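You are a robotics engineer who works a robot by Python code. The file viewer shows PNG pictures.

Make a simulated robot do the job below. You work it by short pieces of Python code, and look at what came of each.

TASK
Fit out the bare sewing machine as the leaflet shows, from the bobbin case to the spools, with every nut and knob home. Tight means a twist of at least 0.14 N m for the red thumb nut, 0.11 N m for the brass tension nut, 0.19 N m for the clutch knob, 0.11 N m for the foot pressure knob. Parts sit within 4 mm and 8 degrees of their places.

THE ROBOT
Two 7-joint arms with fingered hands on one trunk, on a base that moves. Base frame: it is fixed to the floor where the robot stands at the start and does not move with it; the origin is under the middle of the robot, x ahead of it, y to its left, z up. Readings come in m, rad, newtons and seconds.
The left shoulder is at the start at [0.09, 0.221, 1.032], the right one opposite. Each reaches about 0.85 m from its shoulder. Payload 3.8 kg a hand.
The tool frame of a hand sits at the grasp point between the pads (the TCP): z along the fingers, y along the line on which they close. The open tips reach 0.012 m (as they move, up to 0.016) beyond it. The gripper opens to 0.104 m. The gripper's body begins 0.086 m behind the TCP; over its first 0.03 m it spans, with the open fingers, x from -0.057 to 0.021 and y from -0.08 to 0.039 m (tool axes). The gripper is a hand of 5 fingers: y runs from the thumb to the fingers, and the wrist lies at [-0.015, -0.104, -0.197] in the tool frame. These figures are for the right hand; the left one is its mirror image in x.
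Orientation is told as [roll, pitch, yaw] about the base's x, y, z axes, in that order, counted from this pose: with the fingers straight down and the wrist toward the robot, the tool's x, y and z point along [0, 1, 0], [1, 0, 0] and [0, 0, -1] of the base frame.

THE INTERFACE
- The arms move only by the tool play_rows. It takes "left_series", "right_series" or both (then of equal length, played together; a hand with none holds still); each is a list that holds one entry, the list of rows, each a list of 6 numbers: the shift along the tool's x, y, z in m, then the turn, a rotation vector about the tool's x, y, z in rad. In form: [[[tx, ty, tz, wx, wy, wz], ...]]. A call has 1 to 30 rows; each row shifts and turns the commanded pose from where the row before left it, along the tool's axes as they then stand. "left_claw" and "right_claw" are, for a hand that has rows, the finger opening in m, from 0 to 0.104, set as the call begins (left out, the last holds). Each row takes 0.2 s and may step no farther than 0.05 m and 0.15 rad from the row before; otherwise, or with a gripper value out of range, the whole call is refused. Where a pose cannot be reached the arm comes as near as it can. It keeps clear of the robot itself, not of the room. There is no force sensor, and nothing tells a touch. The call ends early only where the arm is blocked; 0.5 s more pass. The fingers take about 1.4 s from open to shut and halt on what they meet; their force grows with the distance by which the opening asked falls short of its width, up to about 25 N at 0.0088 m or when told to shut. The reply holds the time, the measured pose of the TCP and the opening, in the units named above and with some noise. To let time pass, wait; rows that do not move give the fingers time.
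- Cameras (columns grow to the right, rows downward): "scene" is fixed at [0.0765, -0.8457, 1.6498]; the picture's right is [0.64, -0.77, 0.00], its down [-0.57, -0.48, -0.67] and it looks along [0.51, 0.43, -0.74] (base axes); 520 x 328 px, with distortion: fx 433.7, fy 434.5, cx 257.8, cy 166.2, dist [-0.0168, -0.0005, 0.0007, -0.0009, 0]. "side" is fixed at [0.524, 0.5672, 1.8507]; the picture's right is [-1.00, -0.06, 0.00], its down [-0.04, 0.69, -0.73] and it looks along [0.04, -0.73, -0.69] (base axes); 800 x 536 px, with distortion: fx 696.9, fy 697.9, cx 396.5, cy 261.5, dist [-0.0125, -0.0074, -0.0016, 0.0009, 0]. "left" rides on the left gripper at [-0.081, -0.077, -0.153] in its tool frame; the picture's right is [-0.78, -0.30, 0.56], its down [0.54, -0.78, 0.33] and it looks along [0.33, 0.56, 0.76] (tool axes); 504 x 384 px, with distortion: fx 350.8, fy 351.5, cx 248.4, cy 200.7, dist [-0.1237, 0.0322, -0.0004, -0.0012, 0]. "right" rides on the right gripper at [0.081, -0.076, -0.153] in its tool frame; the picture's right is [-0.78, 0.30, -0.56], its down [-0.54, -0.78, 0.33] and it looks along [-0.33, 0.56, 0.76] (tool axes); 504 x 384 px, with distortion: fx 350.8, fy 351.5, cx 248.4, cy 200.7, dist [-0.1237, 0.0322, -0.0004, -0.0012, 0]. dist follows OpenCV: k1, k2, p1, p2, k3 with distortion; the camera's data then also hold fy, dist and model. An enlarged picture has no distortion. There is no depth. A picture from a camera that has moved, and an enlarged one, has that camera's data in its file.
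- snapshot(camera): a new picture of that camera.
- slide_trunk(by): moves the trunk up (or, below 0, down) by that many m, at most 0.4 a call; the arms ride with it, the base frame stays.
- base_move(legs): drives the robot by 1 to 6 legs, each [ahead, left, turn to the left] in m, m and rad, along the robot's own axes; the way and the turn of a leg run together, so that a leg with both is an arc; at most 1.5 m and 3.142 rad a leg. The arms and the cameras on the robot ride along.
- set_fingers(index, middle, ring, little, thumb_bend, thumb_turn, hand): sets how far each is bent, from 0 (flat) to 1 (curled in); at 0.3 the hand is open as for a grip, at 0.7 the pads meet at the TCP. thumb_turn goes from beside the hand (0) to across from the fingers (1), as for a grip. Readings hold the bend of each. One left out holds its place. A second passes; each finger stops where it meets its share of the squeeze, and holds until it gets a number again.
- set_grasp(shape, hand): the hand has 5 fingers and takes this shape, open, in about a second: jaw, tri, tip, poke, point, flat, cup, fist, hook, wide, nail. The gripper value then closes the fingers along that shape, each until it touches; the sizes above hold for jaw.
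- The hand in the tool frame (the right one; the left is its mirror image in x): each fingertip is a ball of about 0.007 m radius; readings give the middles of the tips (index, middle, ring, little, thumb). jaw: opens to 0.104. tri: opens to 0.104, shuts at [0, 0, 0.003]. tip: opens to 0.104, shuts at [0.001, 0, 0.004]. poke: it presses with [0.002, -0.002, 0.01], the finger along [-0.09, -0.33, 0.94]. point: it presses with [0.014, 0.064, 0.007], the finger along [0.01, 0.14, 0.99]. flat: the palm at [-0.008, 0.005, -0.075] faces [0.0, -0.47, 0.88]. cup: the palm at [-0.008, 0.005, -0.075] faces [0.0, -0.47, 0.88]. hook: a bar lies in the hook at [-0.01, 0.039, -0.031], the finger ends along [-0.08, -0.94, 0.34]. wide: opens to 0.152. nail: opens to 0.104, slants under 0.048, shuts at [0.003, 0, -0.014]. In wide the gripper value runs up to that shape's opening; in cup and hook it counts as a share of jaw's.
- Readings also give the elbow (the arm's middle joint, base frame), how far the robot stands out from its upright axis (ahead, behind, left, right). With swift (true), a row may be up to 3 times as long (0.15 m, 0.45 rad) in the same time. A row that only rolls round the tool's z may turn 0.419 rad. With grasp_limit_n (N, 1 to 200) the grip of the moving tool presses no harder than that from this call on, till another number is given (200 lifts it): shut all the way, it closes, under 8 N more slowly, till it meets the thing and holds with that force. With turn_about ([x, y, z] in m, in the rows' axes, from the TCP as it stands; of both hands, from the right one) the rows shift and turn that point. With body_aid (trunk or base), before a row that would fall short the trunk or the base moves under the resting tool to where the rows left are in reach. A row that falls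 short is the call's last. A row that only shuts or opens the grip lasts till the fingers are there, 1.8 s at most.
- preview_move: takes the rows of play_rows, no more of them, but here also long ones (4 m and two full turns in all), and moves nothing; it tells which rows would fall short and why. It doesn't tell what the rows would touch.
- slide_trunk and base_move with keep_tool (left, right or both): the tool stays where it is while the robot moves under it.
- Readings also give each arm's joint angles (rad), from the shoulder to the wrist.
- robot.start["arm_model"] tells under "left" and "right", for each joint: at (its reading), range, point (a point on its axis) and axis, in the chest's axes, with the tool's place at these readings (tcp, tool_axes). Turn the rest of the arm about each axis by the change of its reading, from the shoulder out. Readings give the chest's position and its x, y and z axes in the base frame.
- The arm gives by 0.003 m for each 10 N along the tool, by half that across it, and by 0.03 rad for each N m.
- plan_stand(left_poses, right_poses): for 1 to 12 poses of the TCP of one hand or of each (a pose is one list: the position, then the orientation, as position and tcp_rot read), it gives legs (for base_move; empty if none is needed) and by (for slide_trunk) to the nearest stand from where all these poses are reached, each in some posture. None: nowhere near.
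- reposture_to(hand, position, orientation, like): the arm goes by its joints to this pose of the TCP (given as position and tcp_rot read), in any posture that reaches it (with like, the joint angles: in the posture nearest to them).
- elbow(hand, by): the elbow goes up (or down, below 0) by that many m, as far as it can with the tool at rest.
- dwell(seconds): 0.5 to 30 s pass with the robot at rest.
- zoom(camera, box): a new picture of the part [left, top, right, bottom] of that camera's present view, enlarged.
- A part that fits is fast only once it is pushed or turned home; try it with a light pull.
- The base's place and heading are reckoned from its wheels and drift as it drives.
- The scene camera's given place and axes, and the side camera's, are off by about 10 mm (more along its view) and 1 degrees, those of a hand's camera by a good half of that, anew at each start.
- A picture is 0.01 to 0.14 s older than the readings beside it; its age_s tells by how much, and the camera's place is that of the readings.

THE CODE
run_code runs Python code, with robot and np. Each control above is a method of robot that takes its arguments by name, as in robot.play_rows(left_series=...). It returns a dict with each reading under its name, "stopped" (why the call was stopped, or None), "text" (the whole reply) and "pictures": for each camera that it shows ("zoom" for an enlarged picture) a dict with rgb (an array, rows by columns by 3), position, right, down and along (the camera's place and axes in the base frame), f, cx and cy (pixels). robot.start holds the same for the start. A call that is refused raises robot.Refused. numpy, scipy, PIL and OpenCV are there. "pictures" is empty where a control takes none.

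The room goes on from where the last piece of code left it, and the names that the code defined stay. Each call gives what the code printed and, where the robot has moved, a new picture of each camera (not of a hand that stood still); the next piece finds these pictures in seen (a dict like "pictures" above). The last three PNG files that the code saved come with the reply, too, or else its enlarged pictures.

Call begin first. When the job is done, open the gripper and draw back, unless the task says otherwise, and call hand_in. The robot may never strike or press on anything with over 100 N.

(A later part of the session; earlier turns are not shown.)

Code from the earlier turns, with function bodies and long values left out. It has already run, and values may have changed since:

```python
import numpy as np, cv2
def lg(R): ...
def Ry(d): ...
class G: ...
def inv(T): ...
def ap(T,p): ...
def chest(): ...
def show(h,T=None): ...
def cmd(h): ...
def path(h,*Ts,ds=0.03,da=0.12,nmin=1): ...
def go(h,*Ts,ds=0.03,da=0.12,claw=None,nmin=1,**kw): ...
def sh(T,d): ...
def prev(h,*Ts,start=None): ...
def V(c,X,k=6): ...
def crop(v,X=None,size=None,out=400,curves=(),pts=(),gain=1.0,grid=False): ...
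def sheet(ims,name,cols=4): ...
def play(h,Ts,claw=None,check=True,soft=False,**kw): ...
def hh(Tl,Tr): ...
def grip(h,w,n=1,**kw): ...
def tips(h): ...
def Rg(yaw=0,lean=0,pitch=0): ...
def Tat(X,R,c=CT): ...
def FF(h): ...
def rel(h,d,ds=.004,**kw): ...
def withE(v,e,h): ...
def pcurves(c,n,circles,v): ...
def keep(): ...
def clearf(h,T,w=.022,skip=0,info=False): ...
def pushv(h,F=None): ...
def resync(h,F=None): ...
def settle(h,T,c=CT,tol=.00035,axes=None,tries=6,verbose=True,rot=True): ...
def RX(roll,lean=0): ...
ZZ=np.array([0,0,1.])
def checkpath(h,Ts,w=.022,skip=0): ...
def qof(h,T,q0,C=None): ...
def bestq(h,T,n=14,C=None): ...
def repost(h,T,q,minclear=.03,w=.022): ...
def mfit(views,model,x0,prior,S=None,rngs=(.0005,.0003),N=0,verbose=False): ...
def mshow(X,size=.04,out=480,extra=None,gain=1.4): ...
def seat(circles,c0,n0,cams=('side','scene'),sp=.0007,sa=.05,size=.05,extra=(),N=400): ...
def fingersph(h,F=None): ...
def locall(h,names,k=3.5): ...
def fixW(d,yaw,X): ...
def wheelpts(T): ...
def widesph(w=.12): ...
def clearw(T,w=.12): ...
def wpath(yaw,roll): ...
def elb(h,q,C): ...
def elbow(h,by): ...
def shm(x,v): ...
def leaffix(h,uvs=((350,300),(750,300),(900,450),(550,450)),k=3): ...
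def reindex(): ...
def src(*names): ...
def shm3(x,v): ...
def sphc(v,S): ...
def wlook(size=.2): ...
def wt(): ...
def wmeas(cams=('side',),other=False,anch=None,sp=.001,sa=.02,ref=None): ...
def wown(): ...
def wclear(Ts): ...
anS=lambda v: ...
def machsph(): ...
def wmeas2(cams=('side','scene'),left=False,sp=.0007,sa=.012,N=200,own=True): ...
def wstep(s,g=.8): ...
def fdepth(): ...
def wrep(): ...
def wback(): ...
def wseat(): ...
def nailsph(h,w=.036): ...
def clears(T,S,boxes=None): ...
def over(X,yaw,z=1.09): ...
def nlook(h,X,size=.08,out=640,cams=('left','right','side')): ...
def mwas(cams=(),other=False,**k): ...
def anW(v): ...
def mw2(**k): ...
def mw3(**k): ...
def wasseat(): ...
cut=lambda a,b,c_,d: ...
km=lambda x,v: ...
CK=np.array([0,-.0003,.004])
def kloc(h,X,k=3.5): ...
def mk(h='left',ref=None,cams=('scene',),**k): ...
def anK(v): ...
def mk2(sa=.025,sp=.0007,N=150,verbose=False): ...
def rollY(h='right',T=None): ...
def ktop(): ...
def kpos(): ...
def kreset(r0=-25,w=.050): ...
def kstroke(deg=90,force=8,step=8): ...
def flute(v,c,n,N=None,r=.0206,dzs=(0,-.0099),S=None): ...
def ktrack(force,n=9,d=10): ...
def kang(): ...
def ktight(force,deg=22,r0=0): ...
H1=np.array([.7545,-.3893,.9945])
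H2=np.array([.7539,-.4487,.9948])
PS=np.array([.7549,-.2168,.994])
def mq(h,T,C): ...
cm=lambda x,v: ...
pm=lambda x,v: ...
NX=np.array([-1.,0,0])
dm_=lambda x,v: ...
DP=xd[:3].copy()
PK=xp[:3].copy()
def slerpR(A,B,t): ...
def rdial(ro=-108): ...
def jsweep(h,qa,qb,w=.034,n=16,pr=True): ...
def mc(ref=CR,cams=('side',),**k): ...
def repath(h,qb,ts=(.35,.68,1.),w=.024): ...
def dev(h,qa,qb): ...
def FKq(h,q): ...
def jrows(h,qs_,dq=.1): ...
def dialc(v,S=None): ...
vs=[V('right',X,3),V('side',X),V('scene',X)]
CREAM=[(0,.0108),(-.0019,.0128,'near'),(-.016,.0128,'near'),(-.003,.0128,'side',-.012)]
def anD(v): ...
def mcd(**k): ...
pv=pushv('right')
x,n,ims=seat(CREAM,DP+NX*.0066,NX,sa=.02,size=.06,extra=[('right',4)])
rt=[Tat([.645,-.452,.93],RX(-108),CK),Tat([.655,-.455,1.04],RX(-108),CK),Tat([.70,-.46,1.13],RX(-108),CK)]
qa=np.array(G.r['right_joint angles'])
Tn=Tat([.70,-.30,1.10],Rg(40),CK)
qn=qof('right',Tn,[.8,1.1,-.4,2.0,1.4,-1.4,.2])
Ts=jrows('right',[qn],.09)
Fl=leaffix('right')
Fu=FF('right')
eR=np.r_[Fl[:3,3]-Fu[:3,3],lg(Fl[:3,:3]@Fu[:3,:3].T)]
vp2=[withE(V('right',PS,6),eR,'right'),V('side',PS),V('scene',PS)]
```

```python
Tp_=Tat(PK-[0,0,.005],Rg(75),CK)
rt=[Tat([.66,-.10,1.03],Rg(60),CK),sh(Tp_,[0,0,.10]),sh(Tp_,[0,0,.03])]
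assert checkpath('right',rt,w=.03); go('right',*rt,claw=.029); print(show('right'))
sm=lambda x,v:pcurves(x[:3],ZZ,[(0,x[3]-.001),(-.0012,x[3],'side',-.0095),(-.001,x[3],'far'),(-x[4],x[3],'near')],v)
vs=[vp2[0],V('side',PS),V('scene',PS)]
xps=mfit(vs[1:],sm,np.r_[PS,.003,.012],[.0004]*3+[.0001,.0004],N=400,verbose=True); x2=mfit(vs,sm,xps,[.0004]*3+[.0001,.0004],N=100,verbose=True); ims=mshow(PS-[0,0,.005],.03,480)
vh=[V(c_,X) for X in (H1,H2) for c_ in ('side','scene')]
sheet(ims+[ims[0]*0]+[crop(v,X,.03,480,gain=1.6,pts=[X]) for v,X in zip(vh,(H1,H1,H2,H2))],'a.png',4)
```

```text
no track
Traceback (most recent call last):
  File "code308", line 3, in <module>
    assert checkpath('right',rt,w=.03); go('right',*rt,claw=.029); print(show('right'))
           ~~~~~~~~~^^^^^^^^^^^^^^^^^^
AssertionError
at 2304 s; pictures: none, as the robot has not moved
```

```python
elbow('right',-.15); resync('right')
rt=[Tat([.68,-.10,1.04],Rg(60),CK),sh(Tp_,[0,0,.10]),sh(Tp_,[0,0,.03])]
assert checkpath('right',rt,w=.03); go('right',*rt,claw=.029); print(show('right'))
sm=lambda x,v:pcurves(x[:3],ZZ,[(0,x[3]-.001),(-.0012,x[3],'side',-.0095),(-.001,x[3],'far'),(-x[4],x[3],'near')],v)
vs=[vp2[0],V('side',PS),V('scene',PS)]
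xps=mfit(vs[1:],sm,np.r_[PS,.003,.012],[.0004]*3+[.0001,.0004],N=400,verbose=True); x2=mfit(vs,sm,xps,[.0004]*3+[.0001,.0004],N=100,verbose=True); ims=mshow(PS-[0,0,.005],.03,480)
vh=[V(c_,X) for X in (H1,H2) for c_ in ('side','scene')]
sheet(ims+[ims[0]*0]+[crop(v,X,.03,480,gain=1.6,pts=[X]) for v,X in zip(vh,(H1,H1,H2,H2))],'a.png',4)
```

```text
elbow None {'right hand out of reach, approached as far as the arm can': 'row 1'} [-0.96  1.79  1.44  2.03  1.82 -1.18  0.  ] 0.19 [ 0.37 -0.56  1.21] (array([-1.2, -1. , -3. ]), array([-0.11, -0.32,  0.42]))
no track
Traceback (most recent call last):
  File "code309", line 3, in <module>
    assert checkpath('right',rt,w=.03); go('right',*rt,claw=.029); print(show('right'))
           ~~~~~~~~~^^^^^^^^^^^^^^^^^^
AssertionError
at 2306 s; pictures: scene, side
```

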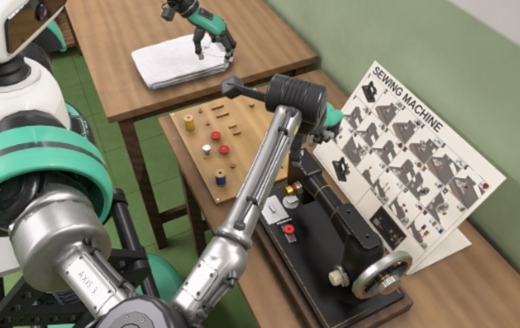

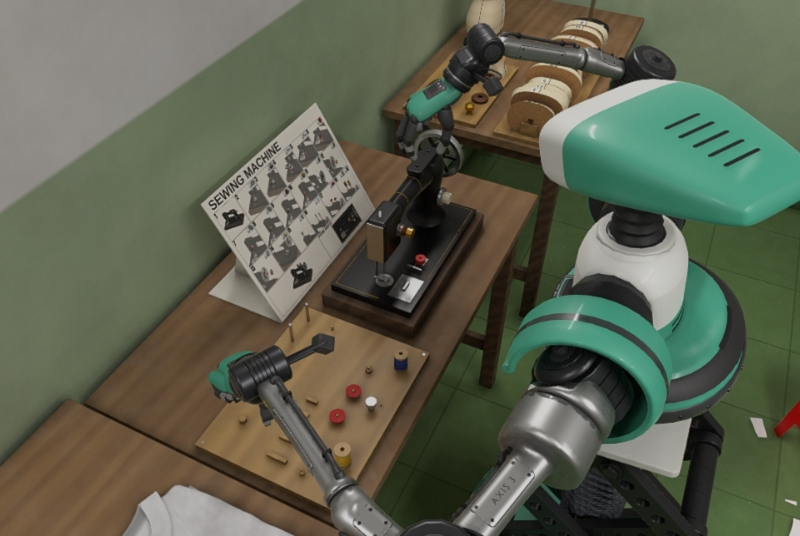

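```python
qa=np.array(G.r['right_joint angles']); Tn2=Tat([.70,-.28,1.13],Rg(40),CK); qn=qof('right',Tn2,[1.04,1.06,-.38,2.01,1.49,-1.6,.04]); print(np.round(qn,2),jsweep('right',qa,qn),dev('right',qa,qn))
try: repost('right',Tn2,qn,minclear=.05,w=.04)
except robot.Refused as ex: print('refused',ex)
rt=[Tat([.68,-.10,1.04],Rg(60),CK),sh(Tp_,[0,0,.10]),sh(Tp_,[0,0,.03])]
print(checkpath('right',rt,w=.03),prev('right',*path('right',*rt))[:200])
```

```text
[ 0.698 -0.302  1.103] [ 0.01 -0.   -1.  ] [0.112 0.269 0.194]
[ 0.686 -0.387  1.112] [ 0.01 -0.03 -1.  ] [0.109 0.271 0.49 ]
[ 0.673 -0.426  1.105] [-0.    0.03 -1.  ] [0.106 0.264 0.498]
[ 0.676 -0.411  1.095] [-0.02  0.12 -0.99] [0.096 0.248 0.507]
[ 0.691 -0.354  1.103] [-0.03  0.12 -0.99] [0.103 0.233 0.417]
[ 0.7   -0.28   1.134] [ 0. -0. -1.] [0.138 0.198 0.315]
[ 1.19  0.97 -0.43  1.99  1.48 -1.69  0.12] [0.0949 0.1982 0.1939] 0.105
repost clear [0.094 0.198 0.423] [ 1.19  0.97 -0.43  1.99  1.48 -1.69  0.12]
None {}
right p=[ 0.7004 -0.2801  1.1342] rpy=[-0.1  0.2 39.8] w=0.0399 q=[-0.55  1.92  1.14  1.97  1.96 -1.19  0.04]
no track
False right hand would fall short: row 12, 13, 14, 15, 16, 17, 18 (row 12: joint 1, 2 at its end (1 is at the shoulder); short by 0.01 m and 0.017 rad; another posture of the arm reaches the last pose; with
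at 2311 s; pictures: scene, right, side
```

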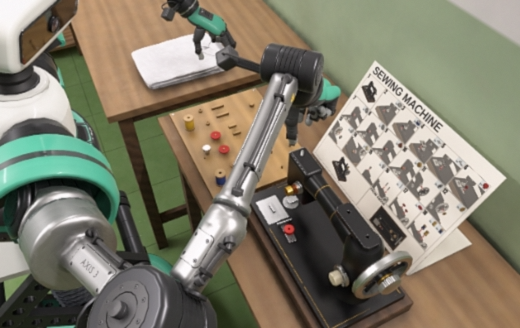

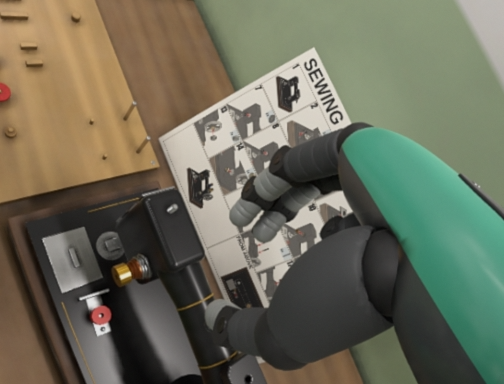

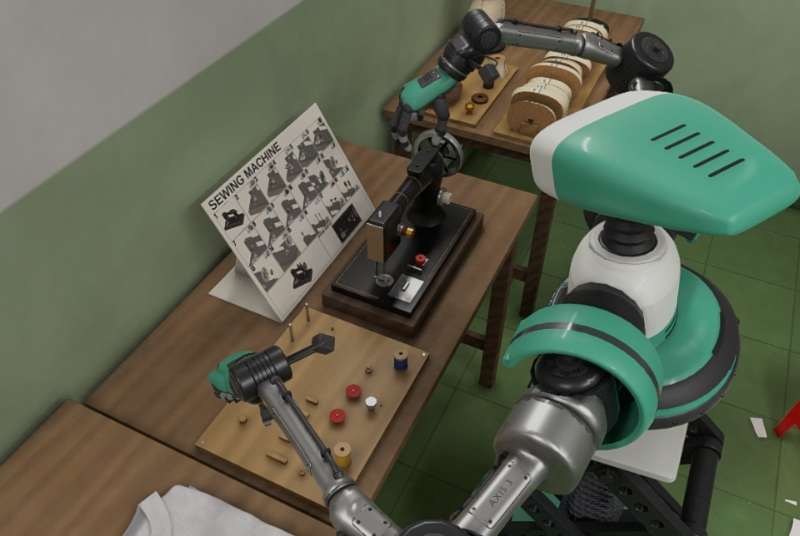

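```python
qa=np.array(G.r['right_joint angles']); Tn2=Tat([.68,.02,1.08],Rg(55),CK); qn=qof('right',Tn2,[1.1,.3,-1.0,1.8,.9,-1.5,.4]); print(np.round(qn,2),jsweep('right',qa,qn),dev('right',qa,qn),chest()[2,3])
print([np.round(q,1).tolist() for q in bestq('right',Tn2,10)][:5],hh(cmd('left'),Tn2))
```

```text
[ 0.701 -0.282  1.135] [-0. -0. -1.] [0.14  0.299 0.541]
[ 0.697 -0.413  1.104] [-0.    0.11 -0.99] [0.1   0.25  0.566]
[ 0.702 -0.422  1.036] [-0.05  0.31 -0.95] [0.032 0.174 0.592]
[ 0.734 -0.31   1.003] [-0.15  0.42 -0.9 ] [0.013 0.121 0.514]
[ 0.738 -0.138  1.035] [-0.2   0.3  -0.93] [0.059 0.128 0.413]
[0.68  0.02  1.084] [ 0. -0. -1.] [0.221 0.107 0.312]
[ 1.37  0.19 -0.83  1.85  1.08 -1.7   0.36] [0.011  0.1066 0.3117] 0.141 1.153
[[1.9, 0.4, -1.4, 1.8, -1.6, 1.2, -2.6], [1.4, 0.2, -0.9, 1.8, -2.0, 1.7, -2.8]] 0.1182240638057563
at 2311 s; pictures: none, as the robot has not moved
```

```python
Ta=Tat([.70,-.27,1.22],Ry(-15)@Rg(40),CK); assert checkpath('right',[Ta],w=.04); go('right',Ta); print(show('right'))
qa=np.array(G.r['right_joint angles']); Tn2=Tat([.70,.0,1.18],Ry(-20)@Rg(50),CK); qn=qof('right',Tn2,[1.3,.3,-.9,1.8,.9,-1.5,.4]); print(np.round(qn,2),jsweep('right',qa,qn),dev('right',qa,qn),hh(cmd('left'),Tn2))
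try: repost('right',Tn2,qn,minclear=.07,w=.04)
except robot.Refused as ex: print('refused',ex)
rt=[Tat([.67,.0,1.04],Rg(60),CK),sh(Tp_,[0,0,.10]),sh(Tp_,[0,0,.03])]
print(checkpath('right',rt,w=.03),prev('right',*path('right',*rt))[:200])
```

```text
marg 0.51 clear (0.1817, [0, 27, 4]) arm 0.314 hh 0.424 [-0.42  1.91  1.24  2.    1.9  -1.16  0.08]
right p=[ 0.6985 -0.2714  1.2255] rpy=[ -9.7 -11.2  41.1] w=0.0399 q=[-0.41  1.91  1.19  2.    1.9  -1.15  0.07]
[ 0.699 -0.27   1.225] [ 0.25 -0.   -0.97] [0.229 0.353 0.509]
[ 0.702 -0.407  1.197] [ 0.25  0.05 -0.97] [0.19  0.329 0.521]
[ 0.717 -0.426  1.134] [ 0.21  0.22 -0.95] [0.126 0.258 0.534]
[ 0.754 -0.324  1.106] [ 0.13  0.33 -0.93] [0.101 0.187 0.538]
[ 0.758 -0.158  1.139] [ 0.13  0.25 -0.96] [0.135 0.128 0.431]
[0.699 0.    1.184] [ 0.34  0.   -0.94] [0.258 0.141 0.323]
[ 1.55  0.25 -0.82  1.94  0.95 -1.68  0.38] [0.0976 0.1265 0.3235] 0.139 0.17130702210094648
repost clear [0.096 0.125 0.171] [ 1.55  0.25 -0.82  1.94  0.95 -1.68  0.38]
None {}
right p=[ 0.6989 -0.0016  1.1822] rpy=[-15.3 -13.5  52. ] w=0.0399 q=[-0.97  2.58  1.57  1.99  1.34 -1.03  0.65]
no track
False right hand would fall short: row 1, 2, 3, 4, 5, 6, 7, 8, 9, 10, 11, 12, 13, 14 (row 1: joint 2 at its end (1 is at the shoulder); short by 0.028 m and 0.087 rad; another posture of the arm reaches the
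at 2318 s; pictures: scene, right, side
```

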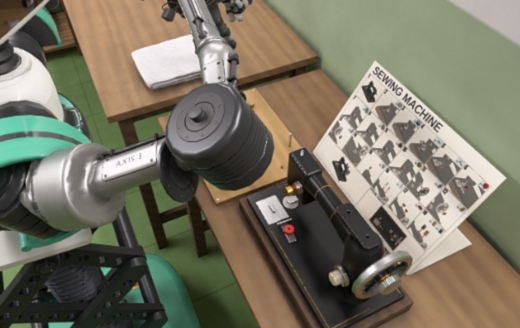

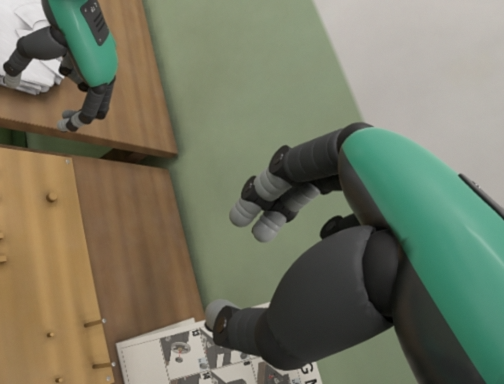

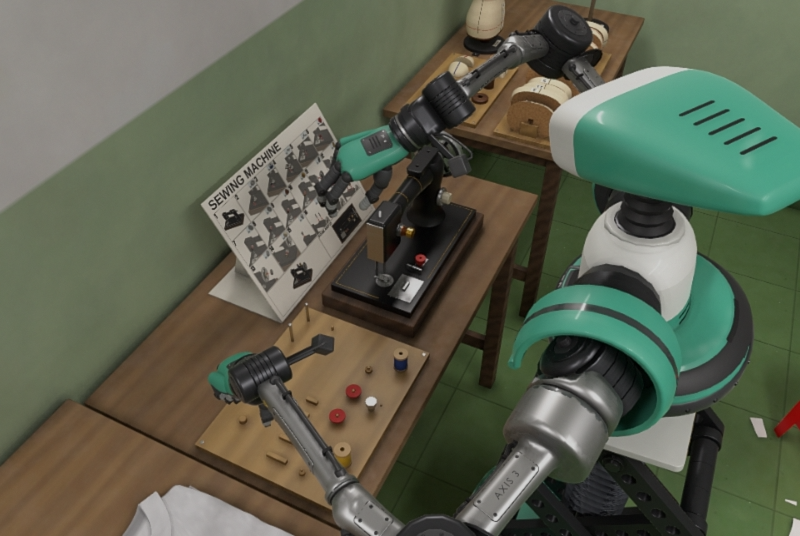

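```python
rt=[Tat([.70,-.20,1.20],Ry(-15)@Rg(40),CK),Tat([.67,-.36,1.12],Rg(30),CK)]
print(prev('right',*path('right',*rt))[:100],[round(clearf('right',T,.04),2) for T in path('right',*rt)][::3])
go('right',*rt); print(show('right'),np.round(ap(G.W,G.r['right_elbow']),2))
elbow('right',.15); resync('right')
rt=[Tat([.67,-.10,1.06],Rg(55),CK),sh(Tp_,[0,0,.10]),sh(Tp_,[0,0,.03])]
print(checkpath('right',rt,w=.03),prev('right',*path('right',*rt))[:200])
```

```text
every row is in reach
right fingertips at the last pose, as now bent (base frame): [[0.507, -0.573,  [0.24, 0.21, 0.2, 0.17, 0.14]
WARN off by (array([-5.2, -0.4,  8.1]), array([-0.92, -0.  , -0.18]))
right p=[ 0.6651 -0.3603  1.1321] rpy=[-0.8  0.5 29.8] w=0.0399 q=[-0.74  1.63  1.29  2.09  1.76 -1.3   0.09] [ 0.32 -0.57  1.21]
elbow None {} [-0.75  1.62  1.27  2.1   1.75 -1.28  0.09] 0.4 [ 0.32 -0.57  1.21] (array([-5. , -0.5,  8.5]), array([-0.88,  0.15, -0.24]))
no track
False right hand would fall short: row 14, 15, 16, 17, 18, 19, 20 (row 14: joint 1, 2 at its end (1 is at the shoulder); short by 0.03 m and 0.035 rad; another posture of the arm reaches the last pose; with
at 2324 s; pictures: scene, right, side
```

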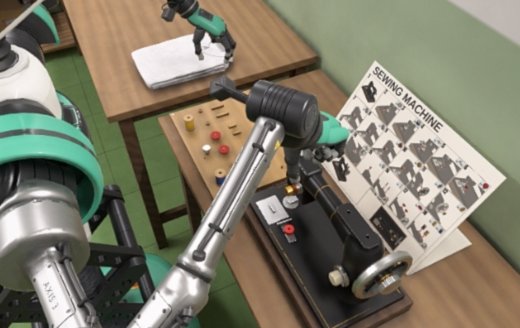

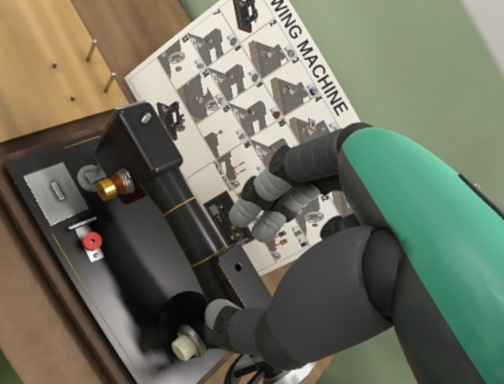

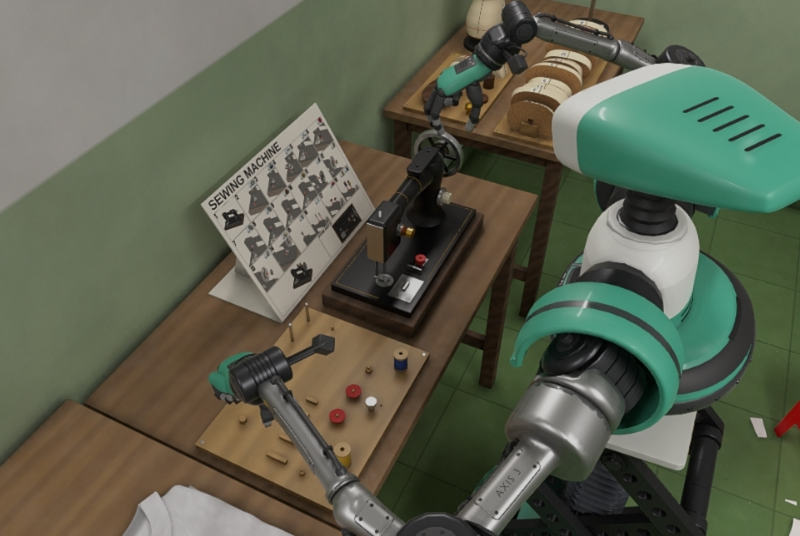

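```python
print(np.round(pushv('right')*1000,1),chest()[2,3]); resync('right')
qa=np.array(G.r['right_joint angles']); Tn2=Tat([.67,-.30,1.11],Rg(35),CK)
for q0 in ([.9,1.4,-.35,2.1,1.7,-1.4,.1],[.6,1.55,-.1,2.1,1.75,-1.3,.1]):
    qn=qof('right',Tn2,q0); print(np.round(qn,2),jsweep('right',qa,qn,pr=False),dev('right',qa,qn),min(FKq('right',qa+(qn-qa)*t)[2,3] for t in np.linspace(0,1,15)))
qn=qof('right',Tn2,[.9,1.4,-.35,2.1,1.7,-1.4,.1])
try: repost('right',Tn2,qn,minclear=.06,w=.04)
except robot.Refused as ex: print('refused',ex)
print(np.round(pushv('right')*1000,1))
print(checkpath('right',rt,w=.03),prev('right',*path('right',*rt))[:200])
```

```text
[ 1.5  0.7 -2.8] 1.1951
[ 0.98  1.24 -0.42  2.15  1.54 -1.46  0.17] [0.117  0.2729 0.364 ] 0.027 1.109003955328722
[ 0.85  1.09 -0.23  2.15  1.45 -1.6   0.16] [0.1112 0.2444 0.3642] 0.039 1.1023722813369983
repost clear [0.116 0.273 0.439] [ 0.98  1.24 -0.42  2.15  1.54 -1.46  0.17]
None {}
right p=[ 0.6703 -0.2996  1.1145] rpy=[ 0.2 -0.1 35.1] w=0.0399 q=[ 0.98  1.23 -0.4   2.15  1.54 -1.48  0.18]
[ 0.1 -0.1 -0.8]
marg 0.34 clear (0.0159, [0, 22, 4]) arm 0.124 hh 0.116 [ 0.91  0.29 -1.24  1.71  0.91 -1.06 -0.08]
True every row is in reach
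right fingertips at the last pose, as now bent (base frame): [[0.622, -0.154, 0.821], [0.636, -0.165, 0.821], [0.628, -0.202, 0.88], [0.636, -0.21, 0.887], [0.595, -0.203, 0.822]
at 2328 s; pictures: scene, right, side
```

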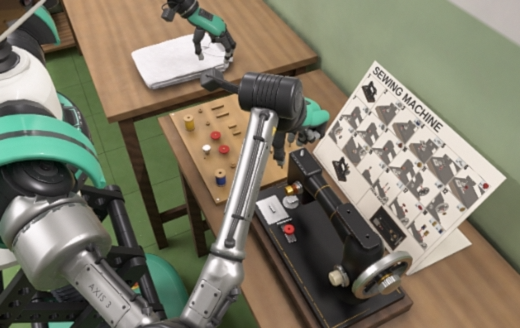

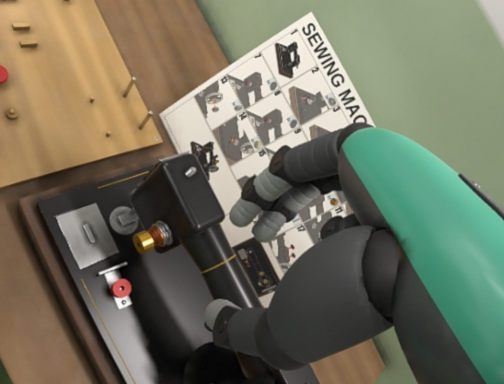

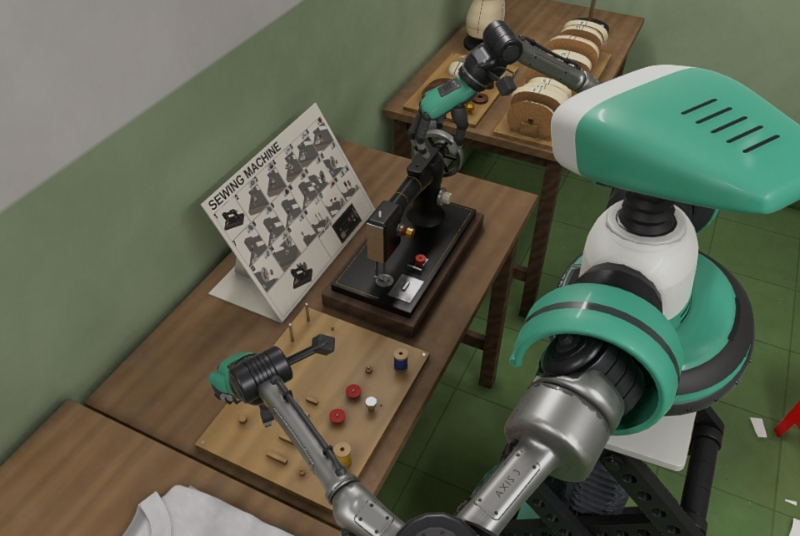

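View leaflet.png

```text
The path leaflet.png is not an absolute path, it should start with `/`. Maybe you meant /leaflet.png?
```

View /workdir/runs/start0/leaflet.png

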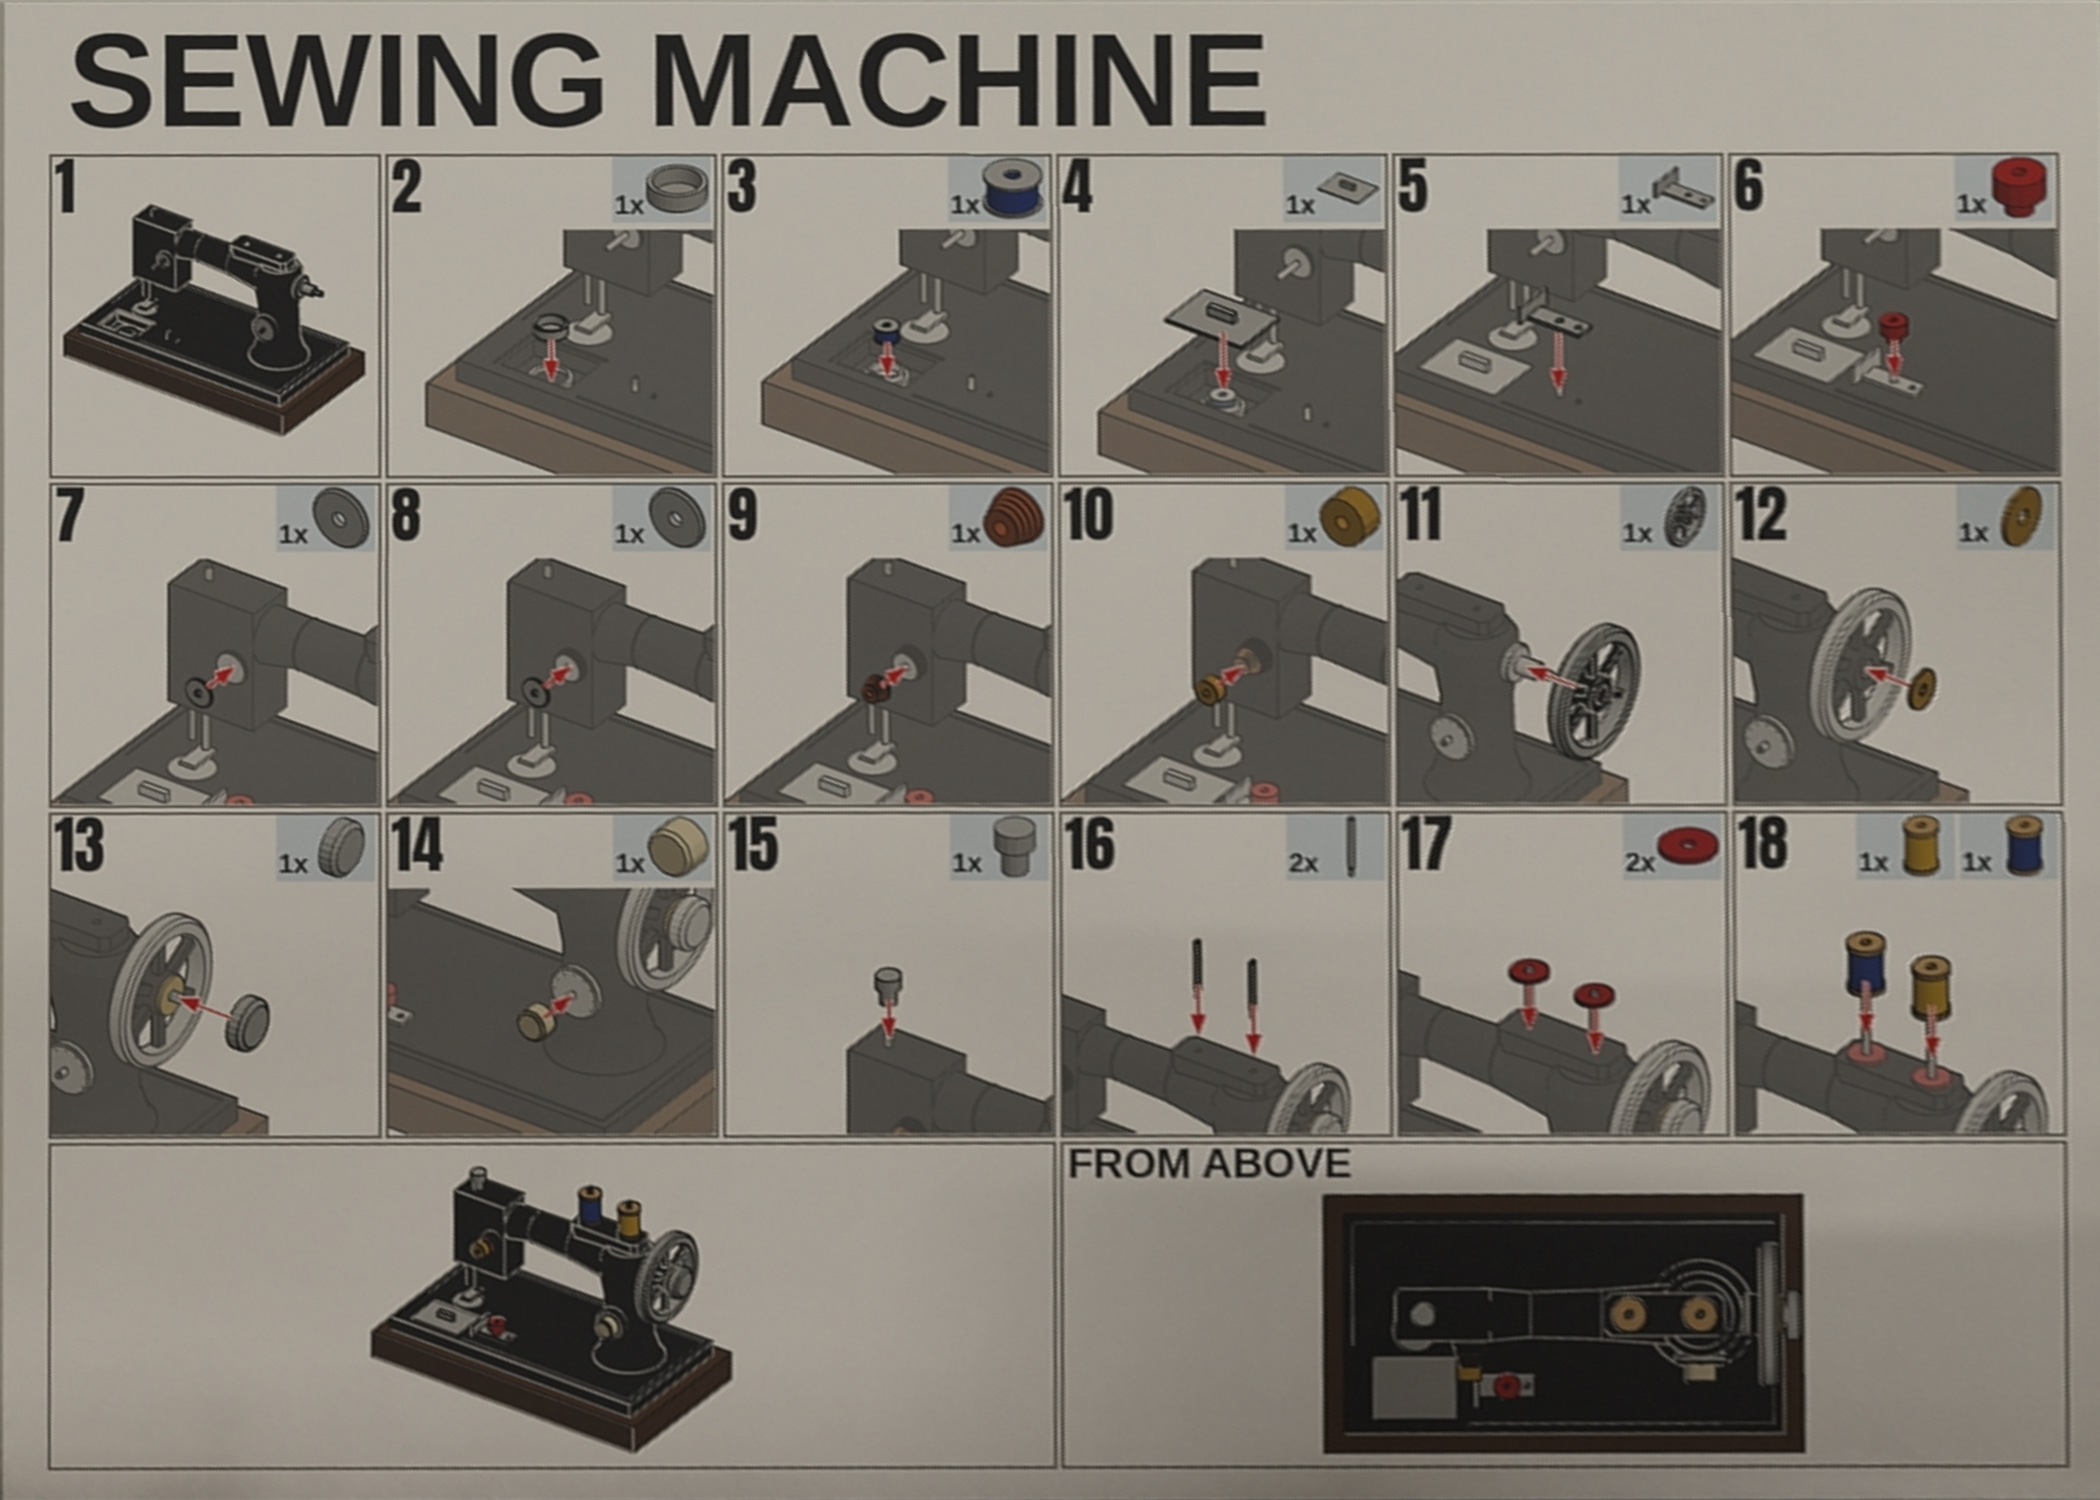

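```python
resync('right'); resync('left')
print(show('right')); print(show('left')); print(PK,PS,H1,H2); print(G.box.keys() if hasattr(G.box,'keys') else G.box)
checkpath('right',rt,.029)
ims=[]
for X in (PS,H1,H2):
    for c in ('side','scene'):
        v=V(c,X); ims.append(crop(v,X,.04,440,gain=1.2,pts=[X]))
sheet(ims,'a.png',4)
```

```text
right p=[ 0.6703 -0.2996  1.1145] rpy=[ 0.2 -0.1 35.1] w=0.0399 q=[ 0.98  1.23 -0.4   2.15  1.54 -1.48  0.18]
left p=[0.7402 0.2436 0.9475] rpy=[ -0.1   0.3 -30.1] w=0.0537 q=[ 0.93  1.36 -0.88  1.91  1.44 -0.94 -0.03]
[0.6336 0.0654 0.7974] [ 0.7549 -0.2168  0.994 ] [ 0.7545 -0.3893  0.9945] [ 0.7539 -0.4487  0.9948]
[((0.545, -0.72, 0), (1.15, 0.3, 0.763)), ((0.545, 0.3, 0), (1.15, 1.5, 0.8)), ((0.59, -0.105, 0), (0.88, 0.27, 0.7745)), ((0.612, -0.063, 0), (0.642, -0.033, 0.815)), ((0.613, 0.17, 0), (0.643, 0.2, 0.815)), ((0.615, 0.05, 0), (0.645, 0.123, 0.799)), ((0.662, -0.027, 0), (0.694, 0.247, 0.788)), ((0.785, 0.185, 0), (0.84, 0.228, 0.79)), ((0.638, -0.54, 0), (0.87, -0.15, 0.8)), ((0.655, -0.525, 0), (0.853, -0.165, 0.8175)), ((0.733, -0.27, 0.88), (0.776, -0.195, 0.982)), ((0.742, -0.23, 0.818), (0.785, -0.205, 0.88)), ((0.731, -0.33, 0.931), (0.777, -0.27, 0.979)), ((0.727, -0.45, 0.926), (0.781, -0.33, 0.984)), ((0.737, -0.472, 0.98), (0.771, -0.366, 0.995)), ((0.72, -0.485, 0.83), (0.788, -0.415, 0.98)), ((0.71, -0.495, 0.818), (0.8, -0.405, 0.835)), ((0.713, -0.472, 0.861), (0.72, -0.427, 0.906)), ((0.745, -0.53, 0.945), (0.763, -0.48, 0.963)), ((0.752, -0.22, 0.98), (0.758, -0.214, 0.995)), ((0.7015, -0.257, 0.927), (0.73, -0.251, 0.933)), ((0.727, -0.268, 0.917), (0.735, -0.241, 0.943)), ((0.6765, -0.2622, 0.81), (0.713, -0.2595, 0.8325)), ((0.689, -0.222, 0.81), (0.696, -0.197, 0.826)), ((0.683, -0.312, 0.81), (0.707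, -0.255, 0.8385)), ((0.675, -0.265, 0.81), (0.714, -0.255, 0.836)), ((0.7255, -0.268, 0.916), (0.735, -0.241, 0.943)), ((0.71, -0.267, 0.917), (0.729, -0.242, 0.941)), ((0.6995, -0.2655, 0.9185), (0.712, -0.244, 0.94)), ((0.52, -1.9, 0), (1.12, -0.9, 0.78)), ((0.55, -1.5, 0), (0.76, -0.92, 0.92)), ((0.849, -0.014, 0), (0.855, -0.008, 0.826)), ((0.849, -0.073, 0), (0.855, -0.067, 0.826)), ([0.694, -0.516, 0.915], [0.815, -0.499, 0.988]), ([0.718, -0.516, 0.891], [0.791, -0.499, 1.012]), ([0.705, -0.516, 0.903], [0.804, -0.499, 1.0]), ([0.738, -0.53, 0.935], [0.771, -0.515, 0.968]), ([0.785, -0.08, 0], [0.8, -0.008, 0.789]), ([0.733, -0.537, 0.93], [0.776, -0.515, 0.973]), ([0.696, -0.463, 0.869], [0.714, -0.436, 0.896])]
marg 0.34 clear (0.0159, [0, 22, 4]) arm 0.124 hh 0.117 [ 0.91  0.29 -1.24  1.71  0.91 -1.06 -0.08]
at 2328 s; pictures: a.png
```

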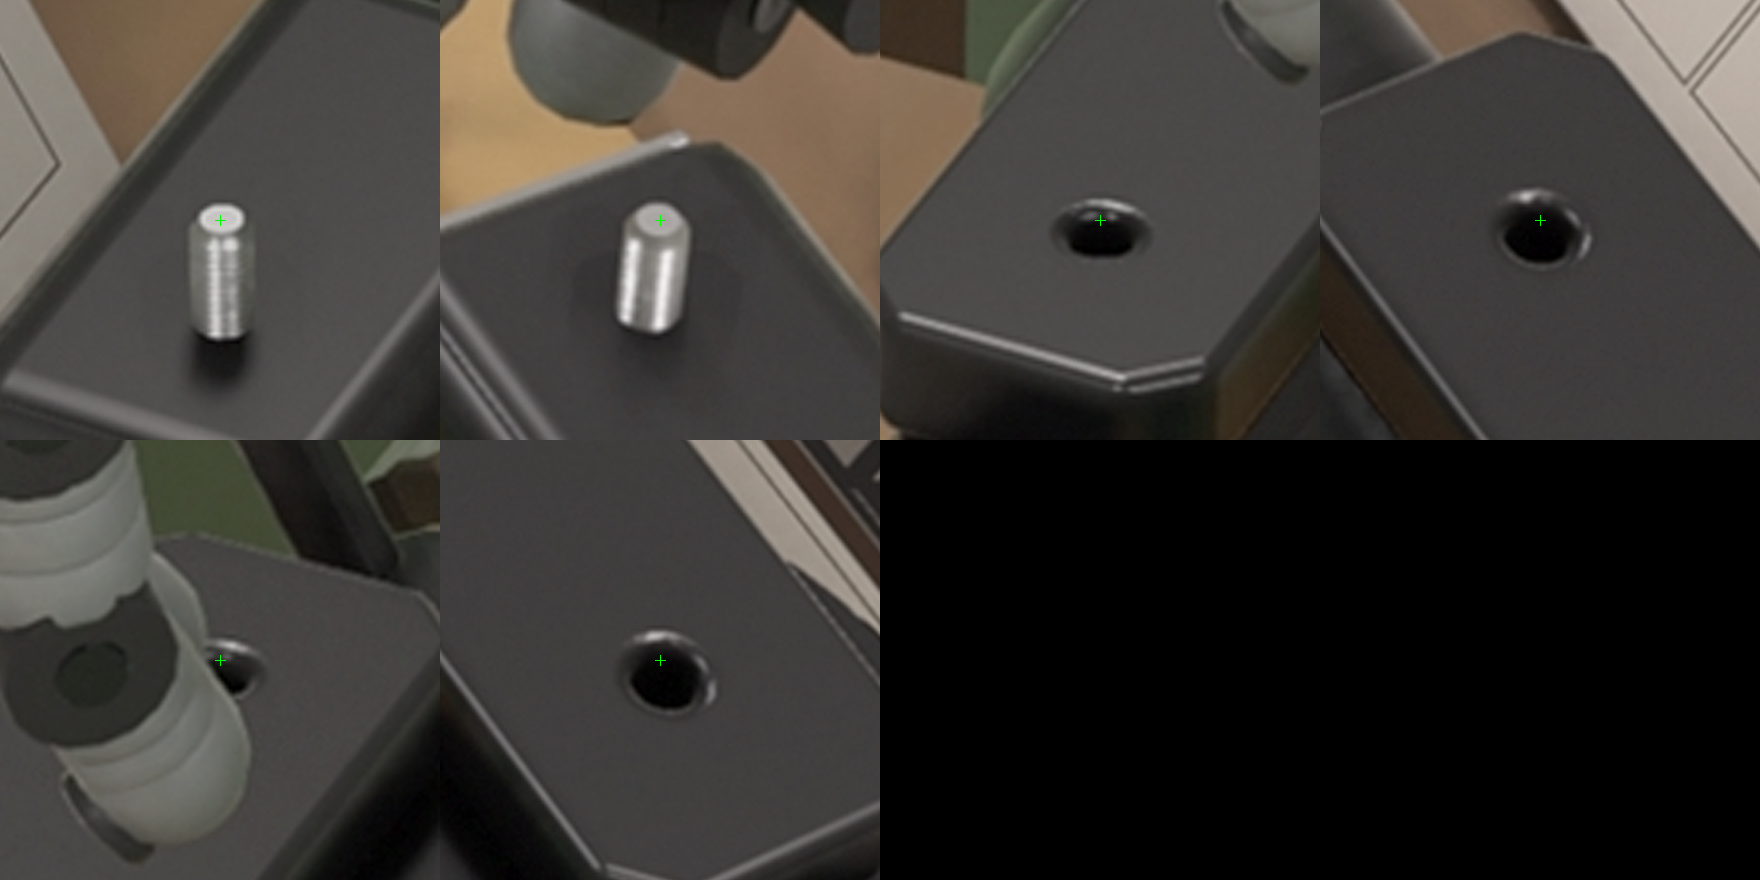

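```python
go('right',*rt,claw=.029)
print(show('right'),tips('right'))
sm=lambda x,v:pcurves(x[:3],ZZ,[(0,x[3]-.001),(-.0015,x[3],'side',-.009),(-x[4],x[3],'near')],v)
vs=[V(c,PS) for c in ('side','scene')]
x=mfit(vs,sm,np.r_[PS,.003,.012],[.0005]*3+[.0002,.0005],N=200,verbose=True); print(x); ims=mshow(PS,.03,440)
xs_=x.copy()
hm=lambda x,v:pcurves(x[:3],ZZ,[(0,x[3]),(-x[4],x[5],'far')],v)
HX=[]
for X in (H1,H2):
    vs=[V(c,X) for c in ('side','scene')]
    hm=lambda x,v:pcurves(x[:3],ZZ,[(0,x[3])],v)
    x=mfit(vs,hm,np.r_[X-[0,0,.001],.0045],[.0006]*3+[.0003],N=200,verbose=True); print(x); HX.append(x); ims+=mshow(X,.025,440,gain=1.6)
v=V('right',PK,3); ims.append(crop(v,PK,.07,440,pts=[PK])); v=V('side',PK); ims.append(crop(v,PK,.05,440,pts=[PK]))
sheet(ims,'a.png',4)
```

```text
right p=[0.634  0.0649 0.8259] rpy=[ 0.2  0.5 75. ] w=0.03 q=[ 0.93  0.29 -1.24  1.73  0.91 -1.09 -0.05] [[9.3, 22.1, 4.1], [-8.8, 21.4, 3.5], [-25.4, -7.0, -55.0], [-37.4, -8.3, -61.5], [-0.8, -23.4, 2.3]]
  fit [ 0.7548 -0.2168  0.9942  0.003   0.0116] [(131, 147, 0.03), (101, 152, 0.08)]
[ 0.7548 -0.2168  0.9942  0.003   0.0116]
  fit [ 0.7543 -0.3895  0.9932  0.0035] [(24, 71, 0.24), (46, 72, 0.09)]
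[ 0.7543 -0.3895  0.9932  0.0035]
  fit [ 0.7541 -0.4493  0.9931  0.0036] [(42, 70, 0.1), (44, 72, 0.11)]
[ 0.7541 -0.4493  0.9931  0.0036]
at 2332 s; pictures: scene, right, side, a.png
```

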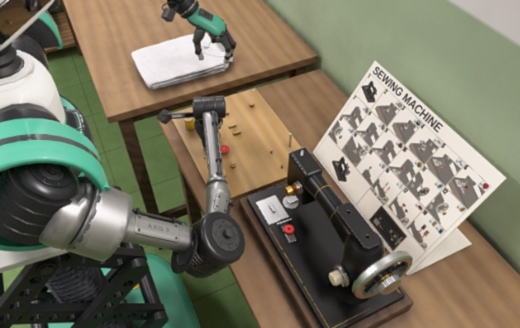

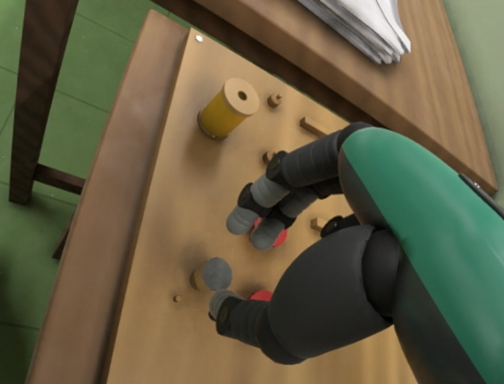

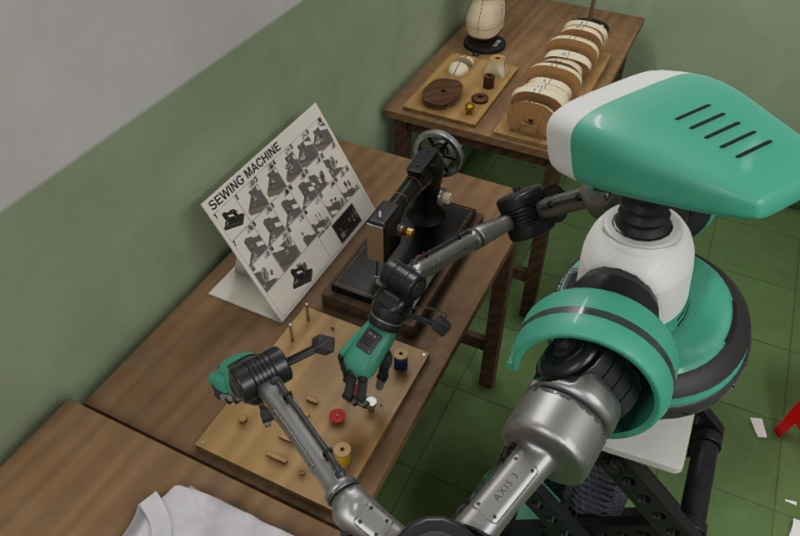

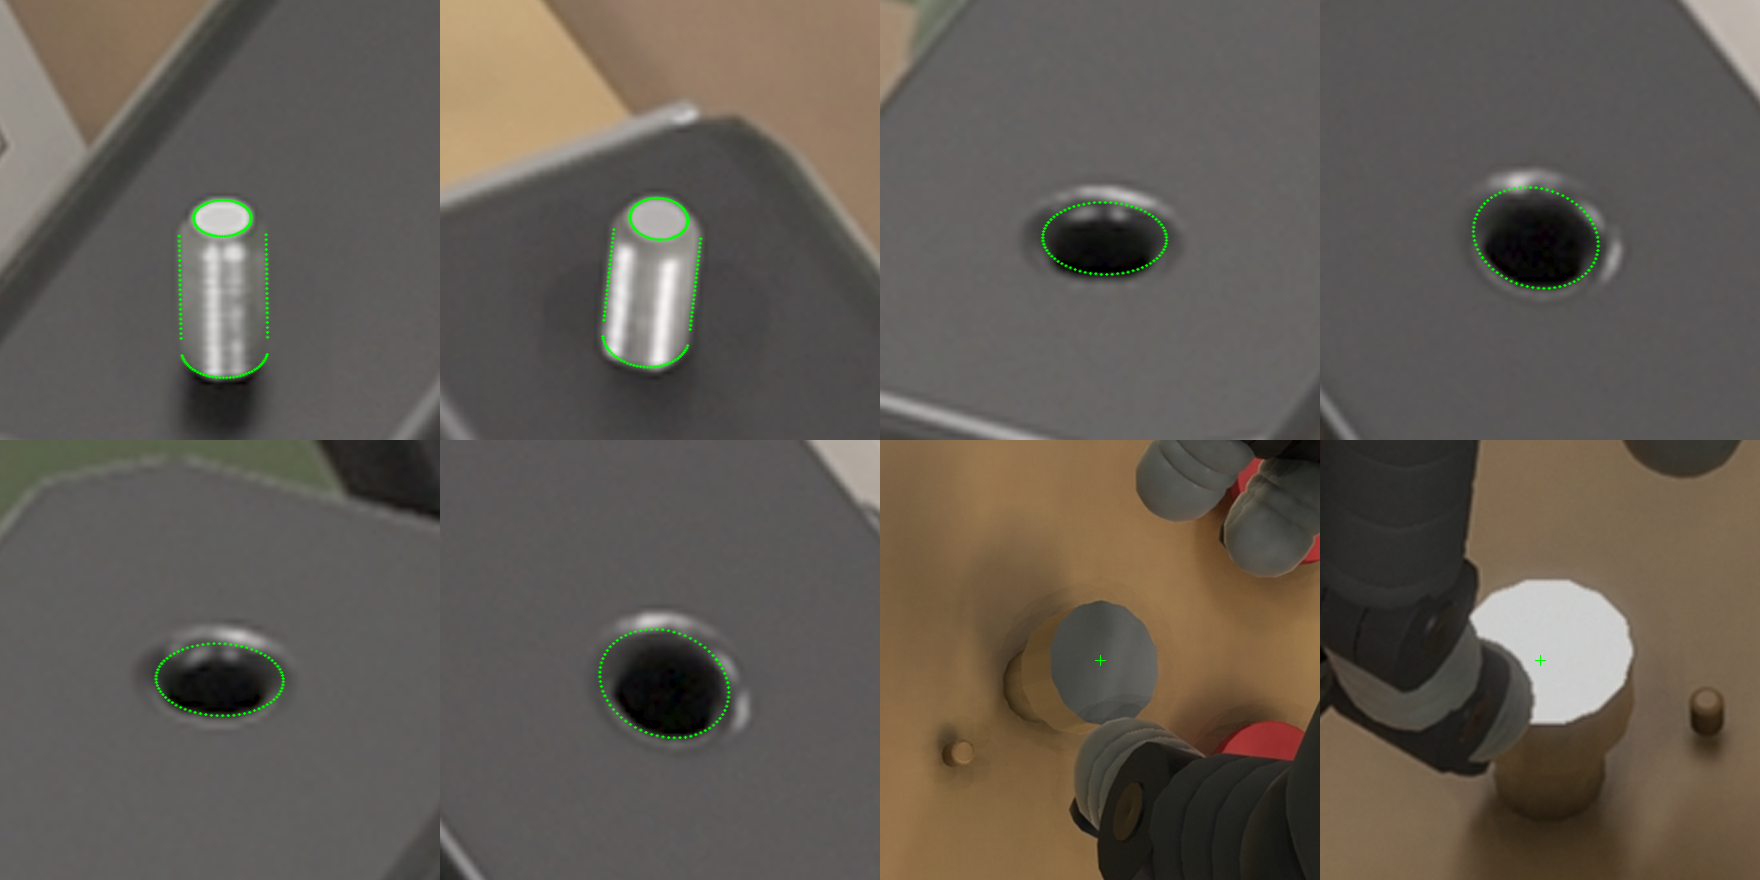

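```python
PS=xs_[:3].copy(); H1=np.array([.7543,-.3896,.9936]); H2=np.array([.7541,-.4494,.9936])
S=fingersph('right')
km=lambda x,v:pcurves(x[:3],ZZ,[(0,x[3]),(0,x[3],'side',-.009),(-x[4],x[3],'near'),(-.014,x[5],'side',-.008),(-x[6],x[5],'near')],v)
vr=V('right',PK,3.5); vs_=V('side',PK)
ims=[]
for vs in ([vr],[vs_],[vr,vs_]):
    x=mfit(vs,km,np.r_[PK,.0098,.010,.0064,.0235],[.0008,.0008,.0001 if len(vs)==1 else .0008,.0002,.0005,.0002,.0005],S,N=300,verbose=True); ims+=mshow(PK-[0,0,.008],.05,480)
sheet(ims,'a.png',4); print(FF('right'))
```

```text
fit [0.6345 0.0653 0.7974 0.0098 0.0101 0.0059 0.0255] [(143, 169, 0.06)]
  fit [0.6336 0.0641 0.7975 0.0099 0.0098 0.0065 0.0241] [(103, 121, 0.06)]
  fit [0.6338 0.065  0.7987 0.0098 0.01   0.0064 0.024 ] [(146, 165, 0.06), (22, 117, 0.4)]
[[-0.9655  0.2605 -0.0051  0.6332]
 [ 0.2605  0.9655 -0.0045  0.0662]
 [ 0.0038 -0.0057 -1.      0.8255]
 [ 0.      0.      0.      1.    ]]
at 2332 s; pictures: a.png
```

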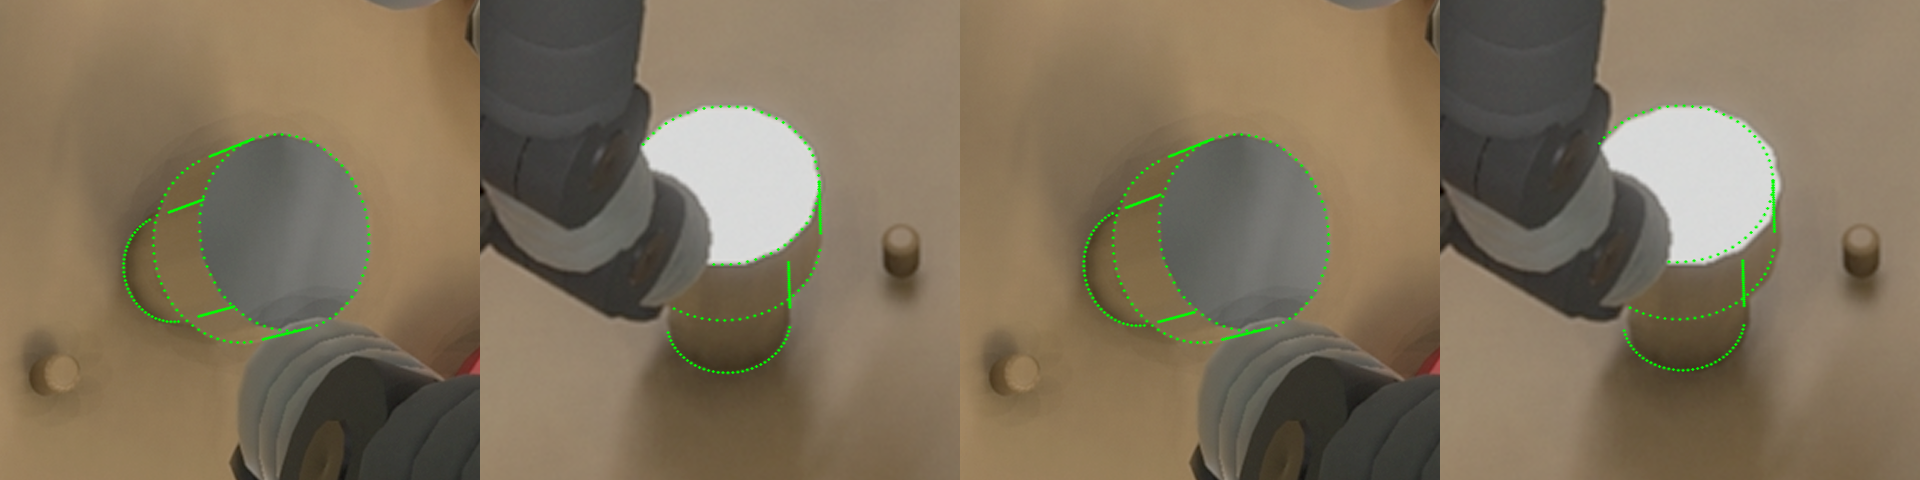

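```python
PK=np.array([.6340,.0651,.7983]); CP=np.array([0,.0003,.0035])
Tp_=Tat(PK-[0,0,.005],Rg(75),CP)
go('right',sh(Tp_,[0,0,.012]),ds=.008); settle('right',sh(Tp_,[0,0,.012]),c=CP,tol=.0006)
go('right',Tp_,ds=.004); settle('right',Tp_,c=CP,tol=.0005)
PRESS=[(0,.0098),(0,.0098,'side',-.009),(-.010,.0098,'near'),(-.014,.0064,'side',-.008),(-.024,.0064,'near')]
F=FF('right'); G.ch=ap(inv(F),PK); G.nh=F[:3,:3].T@ZZ
print(np.round(G.ch*1000,1),tips('right'))
vr=V('right',PK,3.5); x=mfit([vr],lambda x,v:pcurves(x[:3],ZZ,PRESS,v),PK,[.0008,.0008,.0002],fingersph('right'),N=200,verbose=True); print(np.round(ap(inv(vr['F']),x)*1000,1))
sheet(mshow(PK-[0,0,.006],.06,560)+[crop(V('side',PK),PK,.06,560,gain=1.3),crop(V('scene',PK),PK,.06,560,gain=1.3)],'a.png',3)
```

```text
settled 1 [-0.31 -0.06  0.36] [-0.24  0.26 -0.19]
settled 3 [ 0.27 -0.33 -0.4 ] [0.16 0.08 0.33]
[ 0.4  0.6 -1.9] [[9.3, 22.1, 4.1], [-8.8, 21.4, 3.5], [-25.4, -7.0, -55.0], [-37.4, -8.3, -61.5], [-0.8, -23.4, 2.3]]
  fit [0.6334 0.0646 0.7983] [(158, 182, 0.07)]
[ 0.8 -0.1 -1.9]
at 2336 s; pictures: scene, right, side, a.png
```

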